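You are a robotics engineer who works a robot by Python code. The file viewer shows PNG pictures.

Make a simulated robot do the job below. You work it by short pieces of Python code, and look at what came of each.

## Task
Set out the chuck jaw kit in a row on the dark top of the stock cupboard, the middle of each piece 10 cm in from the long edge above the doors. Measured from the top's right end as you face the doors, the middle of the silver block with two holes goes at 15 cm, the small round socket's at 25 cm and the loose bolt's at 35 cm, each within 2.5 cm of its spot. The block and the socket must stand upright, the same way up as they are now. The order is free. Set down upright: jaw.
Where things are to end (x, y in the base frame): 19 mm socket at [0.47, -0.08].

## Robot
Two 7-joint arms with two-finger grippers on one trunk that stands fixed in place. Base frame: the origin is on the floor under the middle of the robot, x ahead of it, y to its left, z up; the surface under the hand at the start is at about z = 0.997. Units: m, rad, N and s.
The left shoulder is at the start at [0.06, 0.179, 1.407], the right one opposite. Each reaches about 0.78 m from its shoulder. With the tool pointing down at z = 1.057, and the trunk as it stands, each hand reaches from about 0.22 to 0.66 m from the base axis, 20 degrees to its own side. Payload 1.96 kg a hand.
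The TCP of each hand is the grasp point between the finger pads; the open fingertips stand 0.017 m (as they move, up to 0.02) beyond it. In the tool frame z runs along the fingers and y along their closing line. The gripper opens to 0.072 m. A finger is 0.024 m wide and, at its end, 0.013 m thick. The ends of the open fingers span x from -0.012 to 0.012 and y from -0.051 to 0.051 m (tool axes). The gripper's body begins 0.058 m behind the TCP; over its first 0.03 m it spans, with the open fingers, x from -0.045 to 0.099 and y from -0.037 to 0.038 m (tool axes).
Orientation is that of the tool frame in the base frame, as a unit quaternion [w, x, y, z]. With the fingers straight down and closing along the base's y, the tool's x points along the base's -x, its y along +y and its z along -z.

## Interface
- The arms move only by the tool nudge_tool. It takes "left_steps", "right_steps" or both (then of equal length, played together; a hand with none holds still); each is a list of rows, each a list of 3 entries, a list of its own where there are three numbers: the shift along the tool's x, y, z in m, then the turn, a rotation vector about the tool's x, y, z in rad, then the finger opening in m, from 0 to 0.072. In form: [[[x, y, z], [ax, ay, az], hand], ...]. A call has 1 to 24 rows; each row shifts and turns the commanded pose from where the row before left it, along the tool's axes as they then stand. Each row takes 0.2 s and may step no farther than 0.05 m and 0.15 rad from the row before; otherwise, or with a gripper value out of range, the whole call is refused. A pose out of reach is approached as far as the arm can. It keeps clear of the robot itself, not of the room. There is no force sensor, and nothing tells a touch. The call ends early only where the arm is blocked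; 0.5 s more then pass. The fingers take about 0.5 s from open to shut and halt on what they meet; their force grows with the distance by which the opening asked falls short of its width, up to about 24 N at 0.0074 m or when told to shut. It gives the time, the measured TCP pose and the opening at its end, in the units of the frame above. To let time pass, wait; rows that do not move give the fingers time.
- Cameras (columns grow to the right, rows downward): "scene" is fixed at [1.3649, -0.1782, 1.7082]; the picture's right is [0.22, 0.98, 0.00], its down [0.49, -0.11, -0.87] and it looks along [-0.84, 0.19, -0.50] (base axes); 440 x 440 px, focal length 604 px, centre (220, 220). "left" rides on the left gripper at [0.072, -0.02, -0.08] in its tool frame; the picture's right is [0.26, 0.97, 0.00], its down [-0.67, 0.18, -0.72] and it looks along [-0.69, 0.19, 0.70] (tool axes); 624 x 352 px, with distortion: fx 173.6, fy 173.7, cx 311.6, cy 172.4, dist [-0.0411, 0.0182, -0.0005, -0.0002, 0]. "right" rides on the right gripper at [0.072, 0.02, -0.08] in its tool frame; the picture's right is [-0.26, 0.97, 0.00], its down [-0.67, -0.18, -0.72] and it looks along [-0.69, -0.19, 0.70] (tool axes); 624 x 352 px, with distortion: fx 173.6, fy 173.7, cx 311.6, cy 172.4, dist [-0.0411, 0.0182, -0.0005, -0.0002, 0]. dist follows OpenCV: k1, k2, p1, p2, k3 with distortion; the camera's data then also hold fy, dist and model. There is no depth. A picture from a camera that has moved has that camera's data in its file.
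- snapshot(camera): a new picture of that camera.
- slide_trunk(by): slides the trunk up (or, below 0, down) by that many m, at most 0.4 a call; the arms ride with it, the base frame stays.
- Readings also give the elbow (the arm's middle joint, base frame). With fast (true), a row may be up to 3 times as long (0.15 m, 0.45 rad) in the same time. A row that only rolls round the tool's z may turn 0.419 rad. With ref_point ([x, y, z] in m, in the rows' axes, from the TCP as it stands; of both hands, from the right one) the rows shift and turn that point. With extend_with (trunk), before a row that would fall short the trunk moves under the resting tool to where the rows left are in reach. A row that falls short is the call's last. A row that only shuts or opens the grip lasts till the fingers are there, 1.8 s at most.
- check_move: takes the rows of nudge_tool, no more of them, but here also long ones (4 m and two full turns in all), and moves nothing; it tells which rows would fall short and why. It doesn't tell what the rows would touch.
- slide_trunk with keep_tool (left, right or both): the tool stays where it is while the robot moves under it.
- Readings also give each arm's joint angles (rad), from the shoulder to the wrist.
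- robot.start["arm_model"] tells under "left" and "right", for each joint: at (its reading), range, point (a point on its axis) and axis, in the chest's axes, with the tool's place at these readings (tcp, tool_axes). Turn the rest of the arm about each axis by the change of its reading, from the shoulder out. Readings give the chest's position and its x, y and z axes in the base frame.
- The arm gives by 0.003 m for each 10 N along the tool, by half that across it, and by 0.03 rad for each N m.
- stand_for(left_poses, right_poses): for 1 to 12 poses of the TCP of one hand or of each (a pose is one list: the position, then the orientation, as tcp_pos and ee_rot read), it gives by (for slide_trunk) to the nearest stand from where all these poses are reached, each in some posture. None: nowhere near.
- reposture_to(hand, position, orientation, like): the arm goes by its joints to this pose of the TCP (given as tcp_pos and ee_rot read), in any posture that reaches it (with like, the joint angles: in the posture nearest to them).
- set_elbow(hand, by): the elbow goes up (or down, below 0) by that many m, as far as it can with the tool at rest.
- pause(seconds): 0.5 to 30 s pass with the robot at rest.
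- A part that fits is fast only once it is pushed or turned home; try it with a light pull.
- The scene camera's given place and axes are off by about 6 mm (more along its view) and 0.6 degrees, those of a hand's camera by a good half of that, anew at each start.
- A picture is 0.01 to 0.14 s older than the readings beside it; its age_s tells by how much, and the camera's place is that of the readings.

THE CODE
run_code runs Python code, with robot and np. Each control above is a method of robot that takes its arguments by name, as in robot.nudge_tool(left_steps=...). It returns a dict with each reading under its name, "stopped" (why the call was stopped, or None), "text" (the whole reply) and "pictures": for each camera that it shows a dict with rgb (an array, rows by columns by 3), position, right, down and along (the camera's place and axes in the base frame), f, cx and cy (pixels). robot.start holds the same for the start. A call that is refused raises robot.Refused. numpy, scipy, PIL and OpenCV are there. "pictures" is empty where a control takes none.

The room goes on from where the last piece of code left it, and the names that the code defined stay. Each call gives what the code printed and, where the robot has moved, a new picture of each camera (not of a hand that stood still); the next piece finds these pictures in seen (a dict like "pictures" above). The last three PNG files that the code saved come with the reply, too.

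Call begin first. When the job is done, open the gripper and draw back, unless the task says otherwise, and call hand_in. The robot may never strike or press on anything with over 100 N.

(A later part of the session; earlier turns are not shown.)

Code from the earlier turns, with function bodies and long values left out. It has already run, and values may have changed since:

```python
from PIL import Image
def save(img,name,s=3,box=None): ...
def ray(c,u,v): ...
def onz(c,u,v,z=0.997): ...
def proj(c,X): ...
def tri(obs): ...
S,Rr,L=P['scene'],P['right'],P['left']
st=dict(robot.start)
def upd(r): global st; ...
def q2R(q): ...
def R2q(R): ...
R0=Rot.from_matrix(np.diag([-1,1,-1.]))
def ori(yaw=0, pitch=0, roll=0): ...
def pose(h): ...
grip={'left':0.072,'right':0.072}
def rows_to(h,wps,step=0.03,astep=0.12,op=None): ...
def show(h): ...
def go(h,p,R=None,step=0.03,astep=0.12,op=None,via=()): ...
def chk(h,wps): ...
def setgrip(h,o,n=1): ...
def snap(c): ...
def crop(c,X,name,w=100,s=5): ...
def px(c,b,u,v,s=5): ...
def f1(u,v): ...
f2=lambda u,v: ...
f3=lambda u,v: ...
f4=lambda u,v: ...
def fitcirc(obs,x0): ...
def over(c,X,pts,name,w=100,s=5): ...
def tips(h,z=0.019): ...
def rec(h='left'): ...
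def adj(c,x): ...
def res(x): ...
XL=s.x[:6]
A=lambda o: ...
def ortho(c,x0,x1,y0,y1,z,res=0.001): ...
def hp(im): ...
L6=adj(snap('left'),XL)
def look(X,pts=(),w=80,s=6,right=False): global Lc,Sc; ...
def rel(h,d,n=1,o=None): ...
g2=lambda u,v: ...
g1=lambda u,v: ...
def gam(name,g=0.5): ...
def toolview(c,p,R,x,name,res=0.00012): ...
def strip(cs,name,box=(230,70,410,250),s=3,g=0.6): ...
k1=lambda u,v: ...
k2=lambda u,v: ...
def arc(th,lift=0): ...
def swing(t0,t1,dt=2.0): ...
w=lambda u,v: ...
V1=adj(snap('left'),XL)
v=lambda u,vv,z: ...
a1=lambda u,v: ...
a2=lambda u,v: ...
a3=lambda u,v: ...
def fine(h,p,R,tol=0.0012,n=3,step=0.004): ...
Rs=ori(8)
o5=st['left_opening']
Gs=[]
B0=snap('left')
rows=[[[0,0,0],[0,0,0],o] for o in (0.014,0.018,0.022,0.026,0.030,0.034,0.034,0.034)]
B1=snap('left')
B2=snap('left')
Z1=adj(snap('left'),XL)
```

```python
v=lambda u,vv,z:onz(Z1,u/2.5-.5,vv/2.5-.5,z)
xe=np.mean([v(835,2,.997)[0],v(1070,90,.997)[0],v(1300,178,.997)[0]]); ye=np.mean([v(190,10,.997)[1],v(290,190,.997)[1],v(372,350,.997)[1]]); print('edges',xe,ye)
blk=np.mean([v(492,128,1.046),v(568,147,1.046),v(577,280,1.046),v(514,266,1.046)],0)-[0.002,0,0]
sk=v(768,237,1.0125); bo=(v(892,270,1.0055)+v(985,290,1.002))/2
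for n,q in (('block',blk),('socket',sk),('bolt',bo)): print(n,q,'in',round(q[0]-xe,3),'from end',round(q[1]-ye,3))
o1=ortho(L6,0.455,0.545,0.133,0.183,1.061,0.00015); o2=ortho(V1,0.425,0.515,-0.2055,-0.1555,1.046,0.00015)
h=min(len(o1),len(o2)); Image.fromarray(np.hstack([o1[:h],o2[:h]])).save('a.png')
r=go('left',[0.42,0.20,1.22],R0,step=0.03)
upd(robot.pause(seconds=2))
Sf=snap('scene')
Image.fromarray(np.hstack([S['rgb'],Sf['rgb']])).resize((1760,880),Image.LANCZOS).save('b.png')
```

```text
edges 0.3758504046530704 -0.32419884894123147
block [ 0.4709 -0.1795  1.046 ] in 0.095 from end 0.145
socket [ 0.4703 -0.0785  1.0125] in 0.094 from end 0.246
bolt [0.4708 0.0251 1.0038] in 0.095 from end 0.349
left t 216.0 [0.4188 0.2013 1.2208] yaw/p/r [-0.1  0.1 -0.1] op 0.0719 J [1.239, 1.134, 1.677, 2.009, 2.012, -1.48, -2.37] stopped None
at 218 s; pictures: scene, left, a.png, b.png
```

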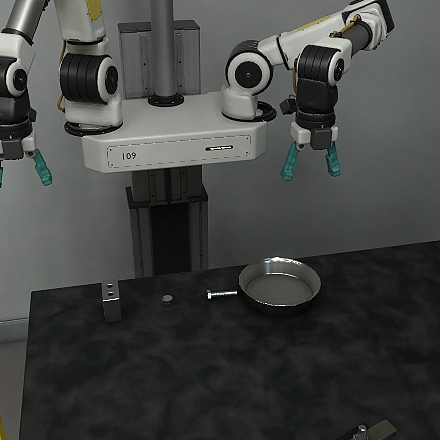

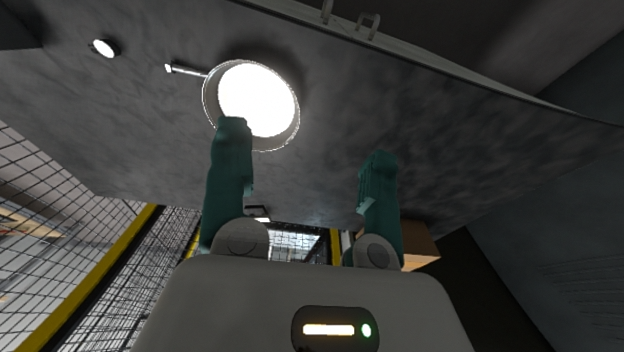

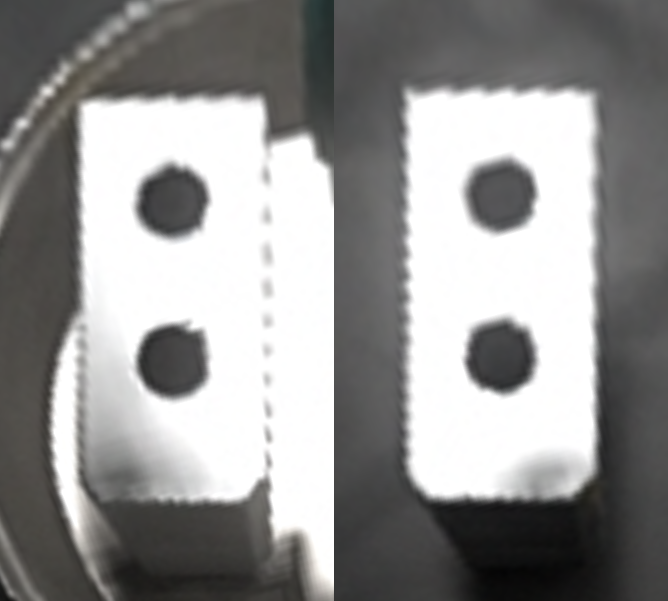

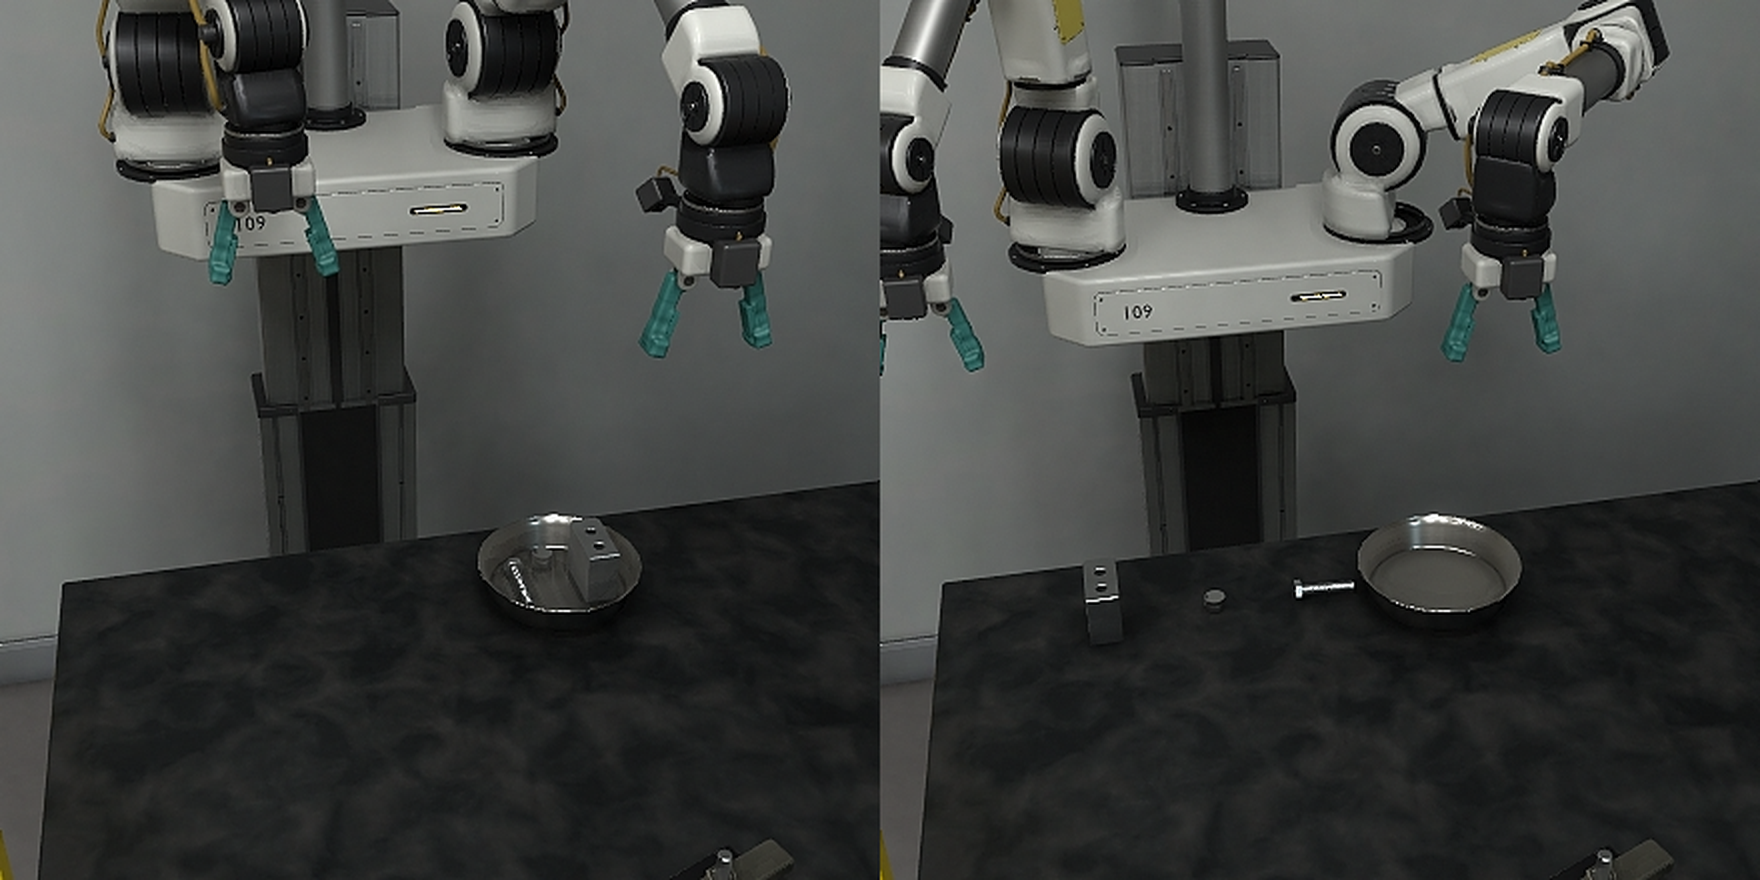

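Request:
hand_in()

```text
Handed in.
```

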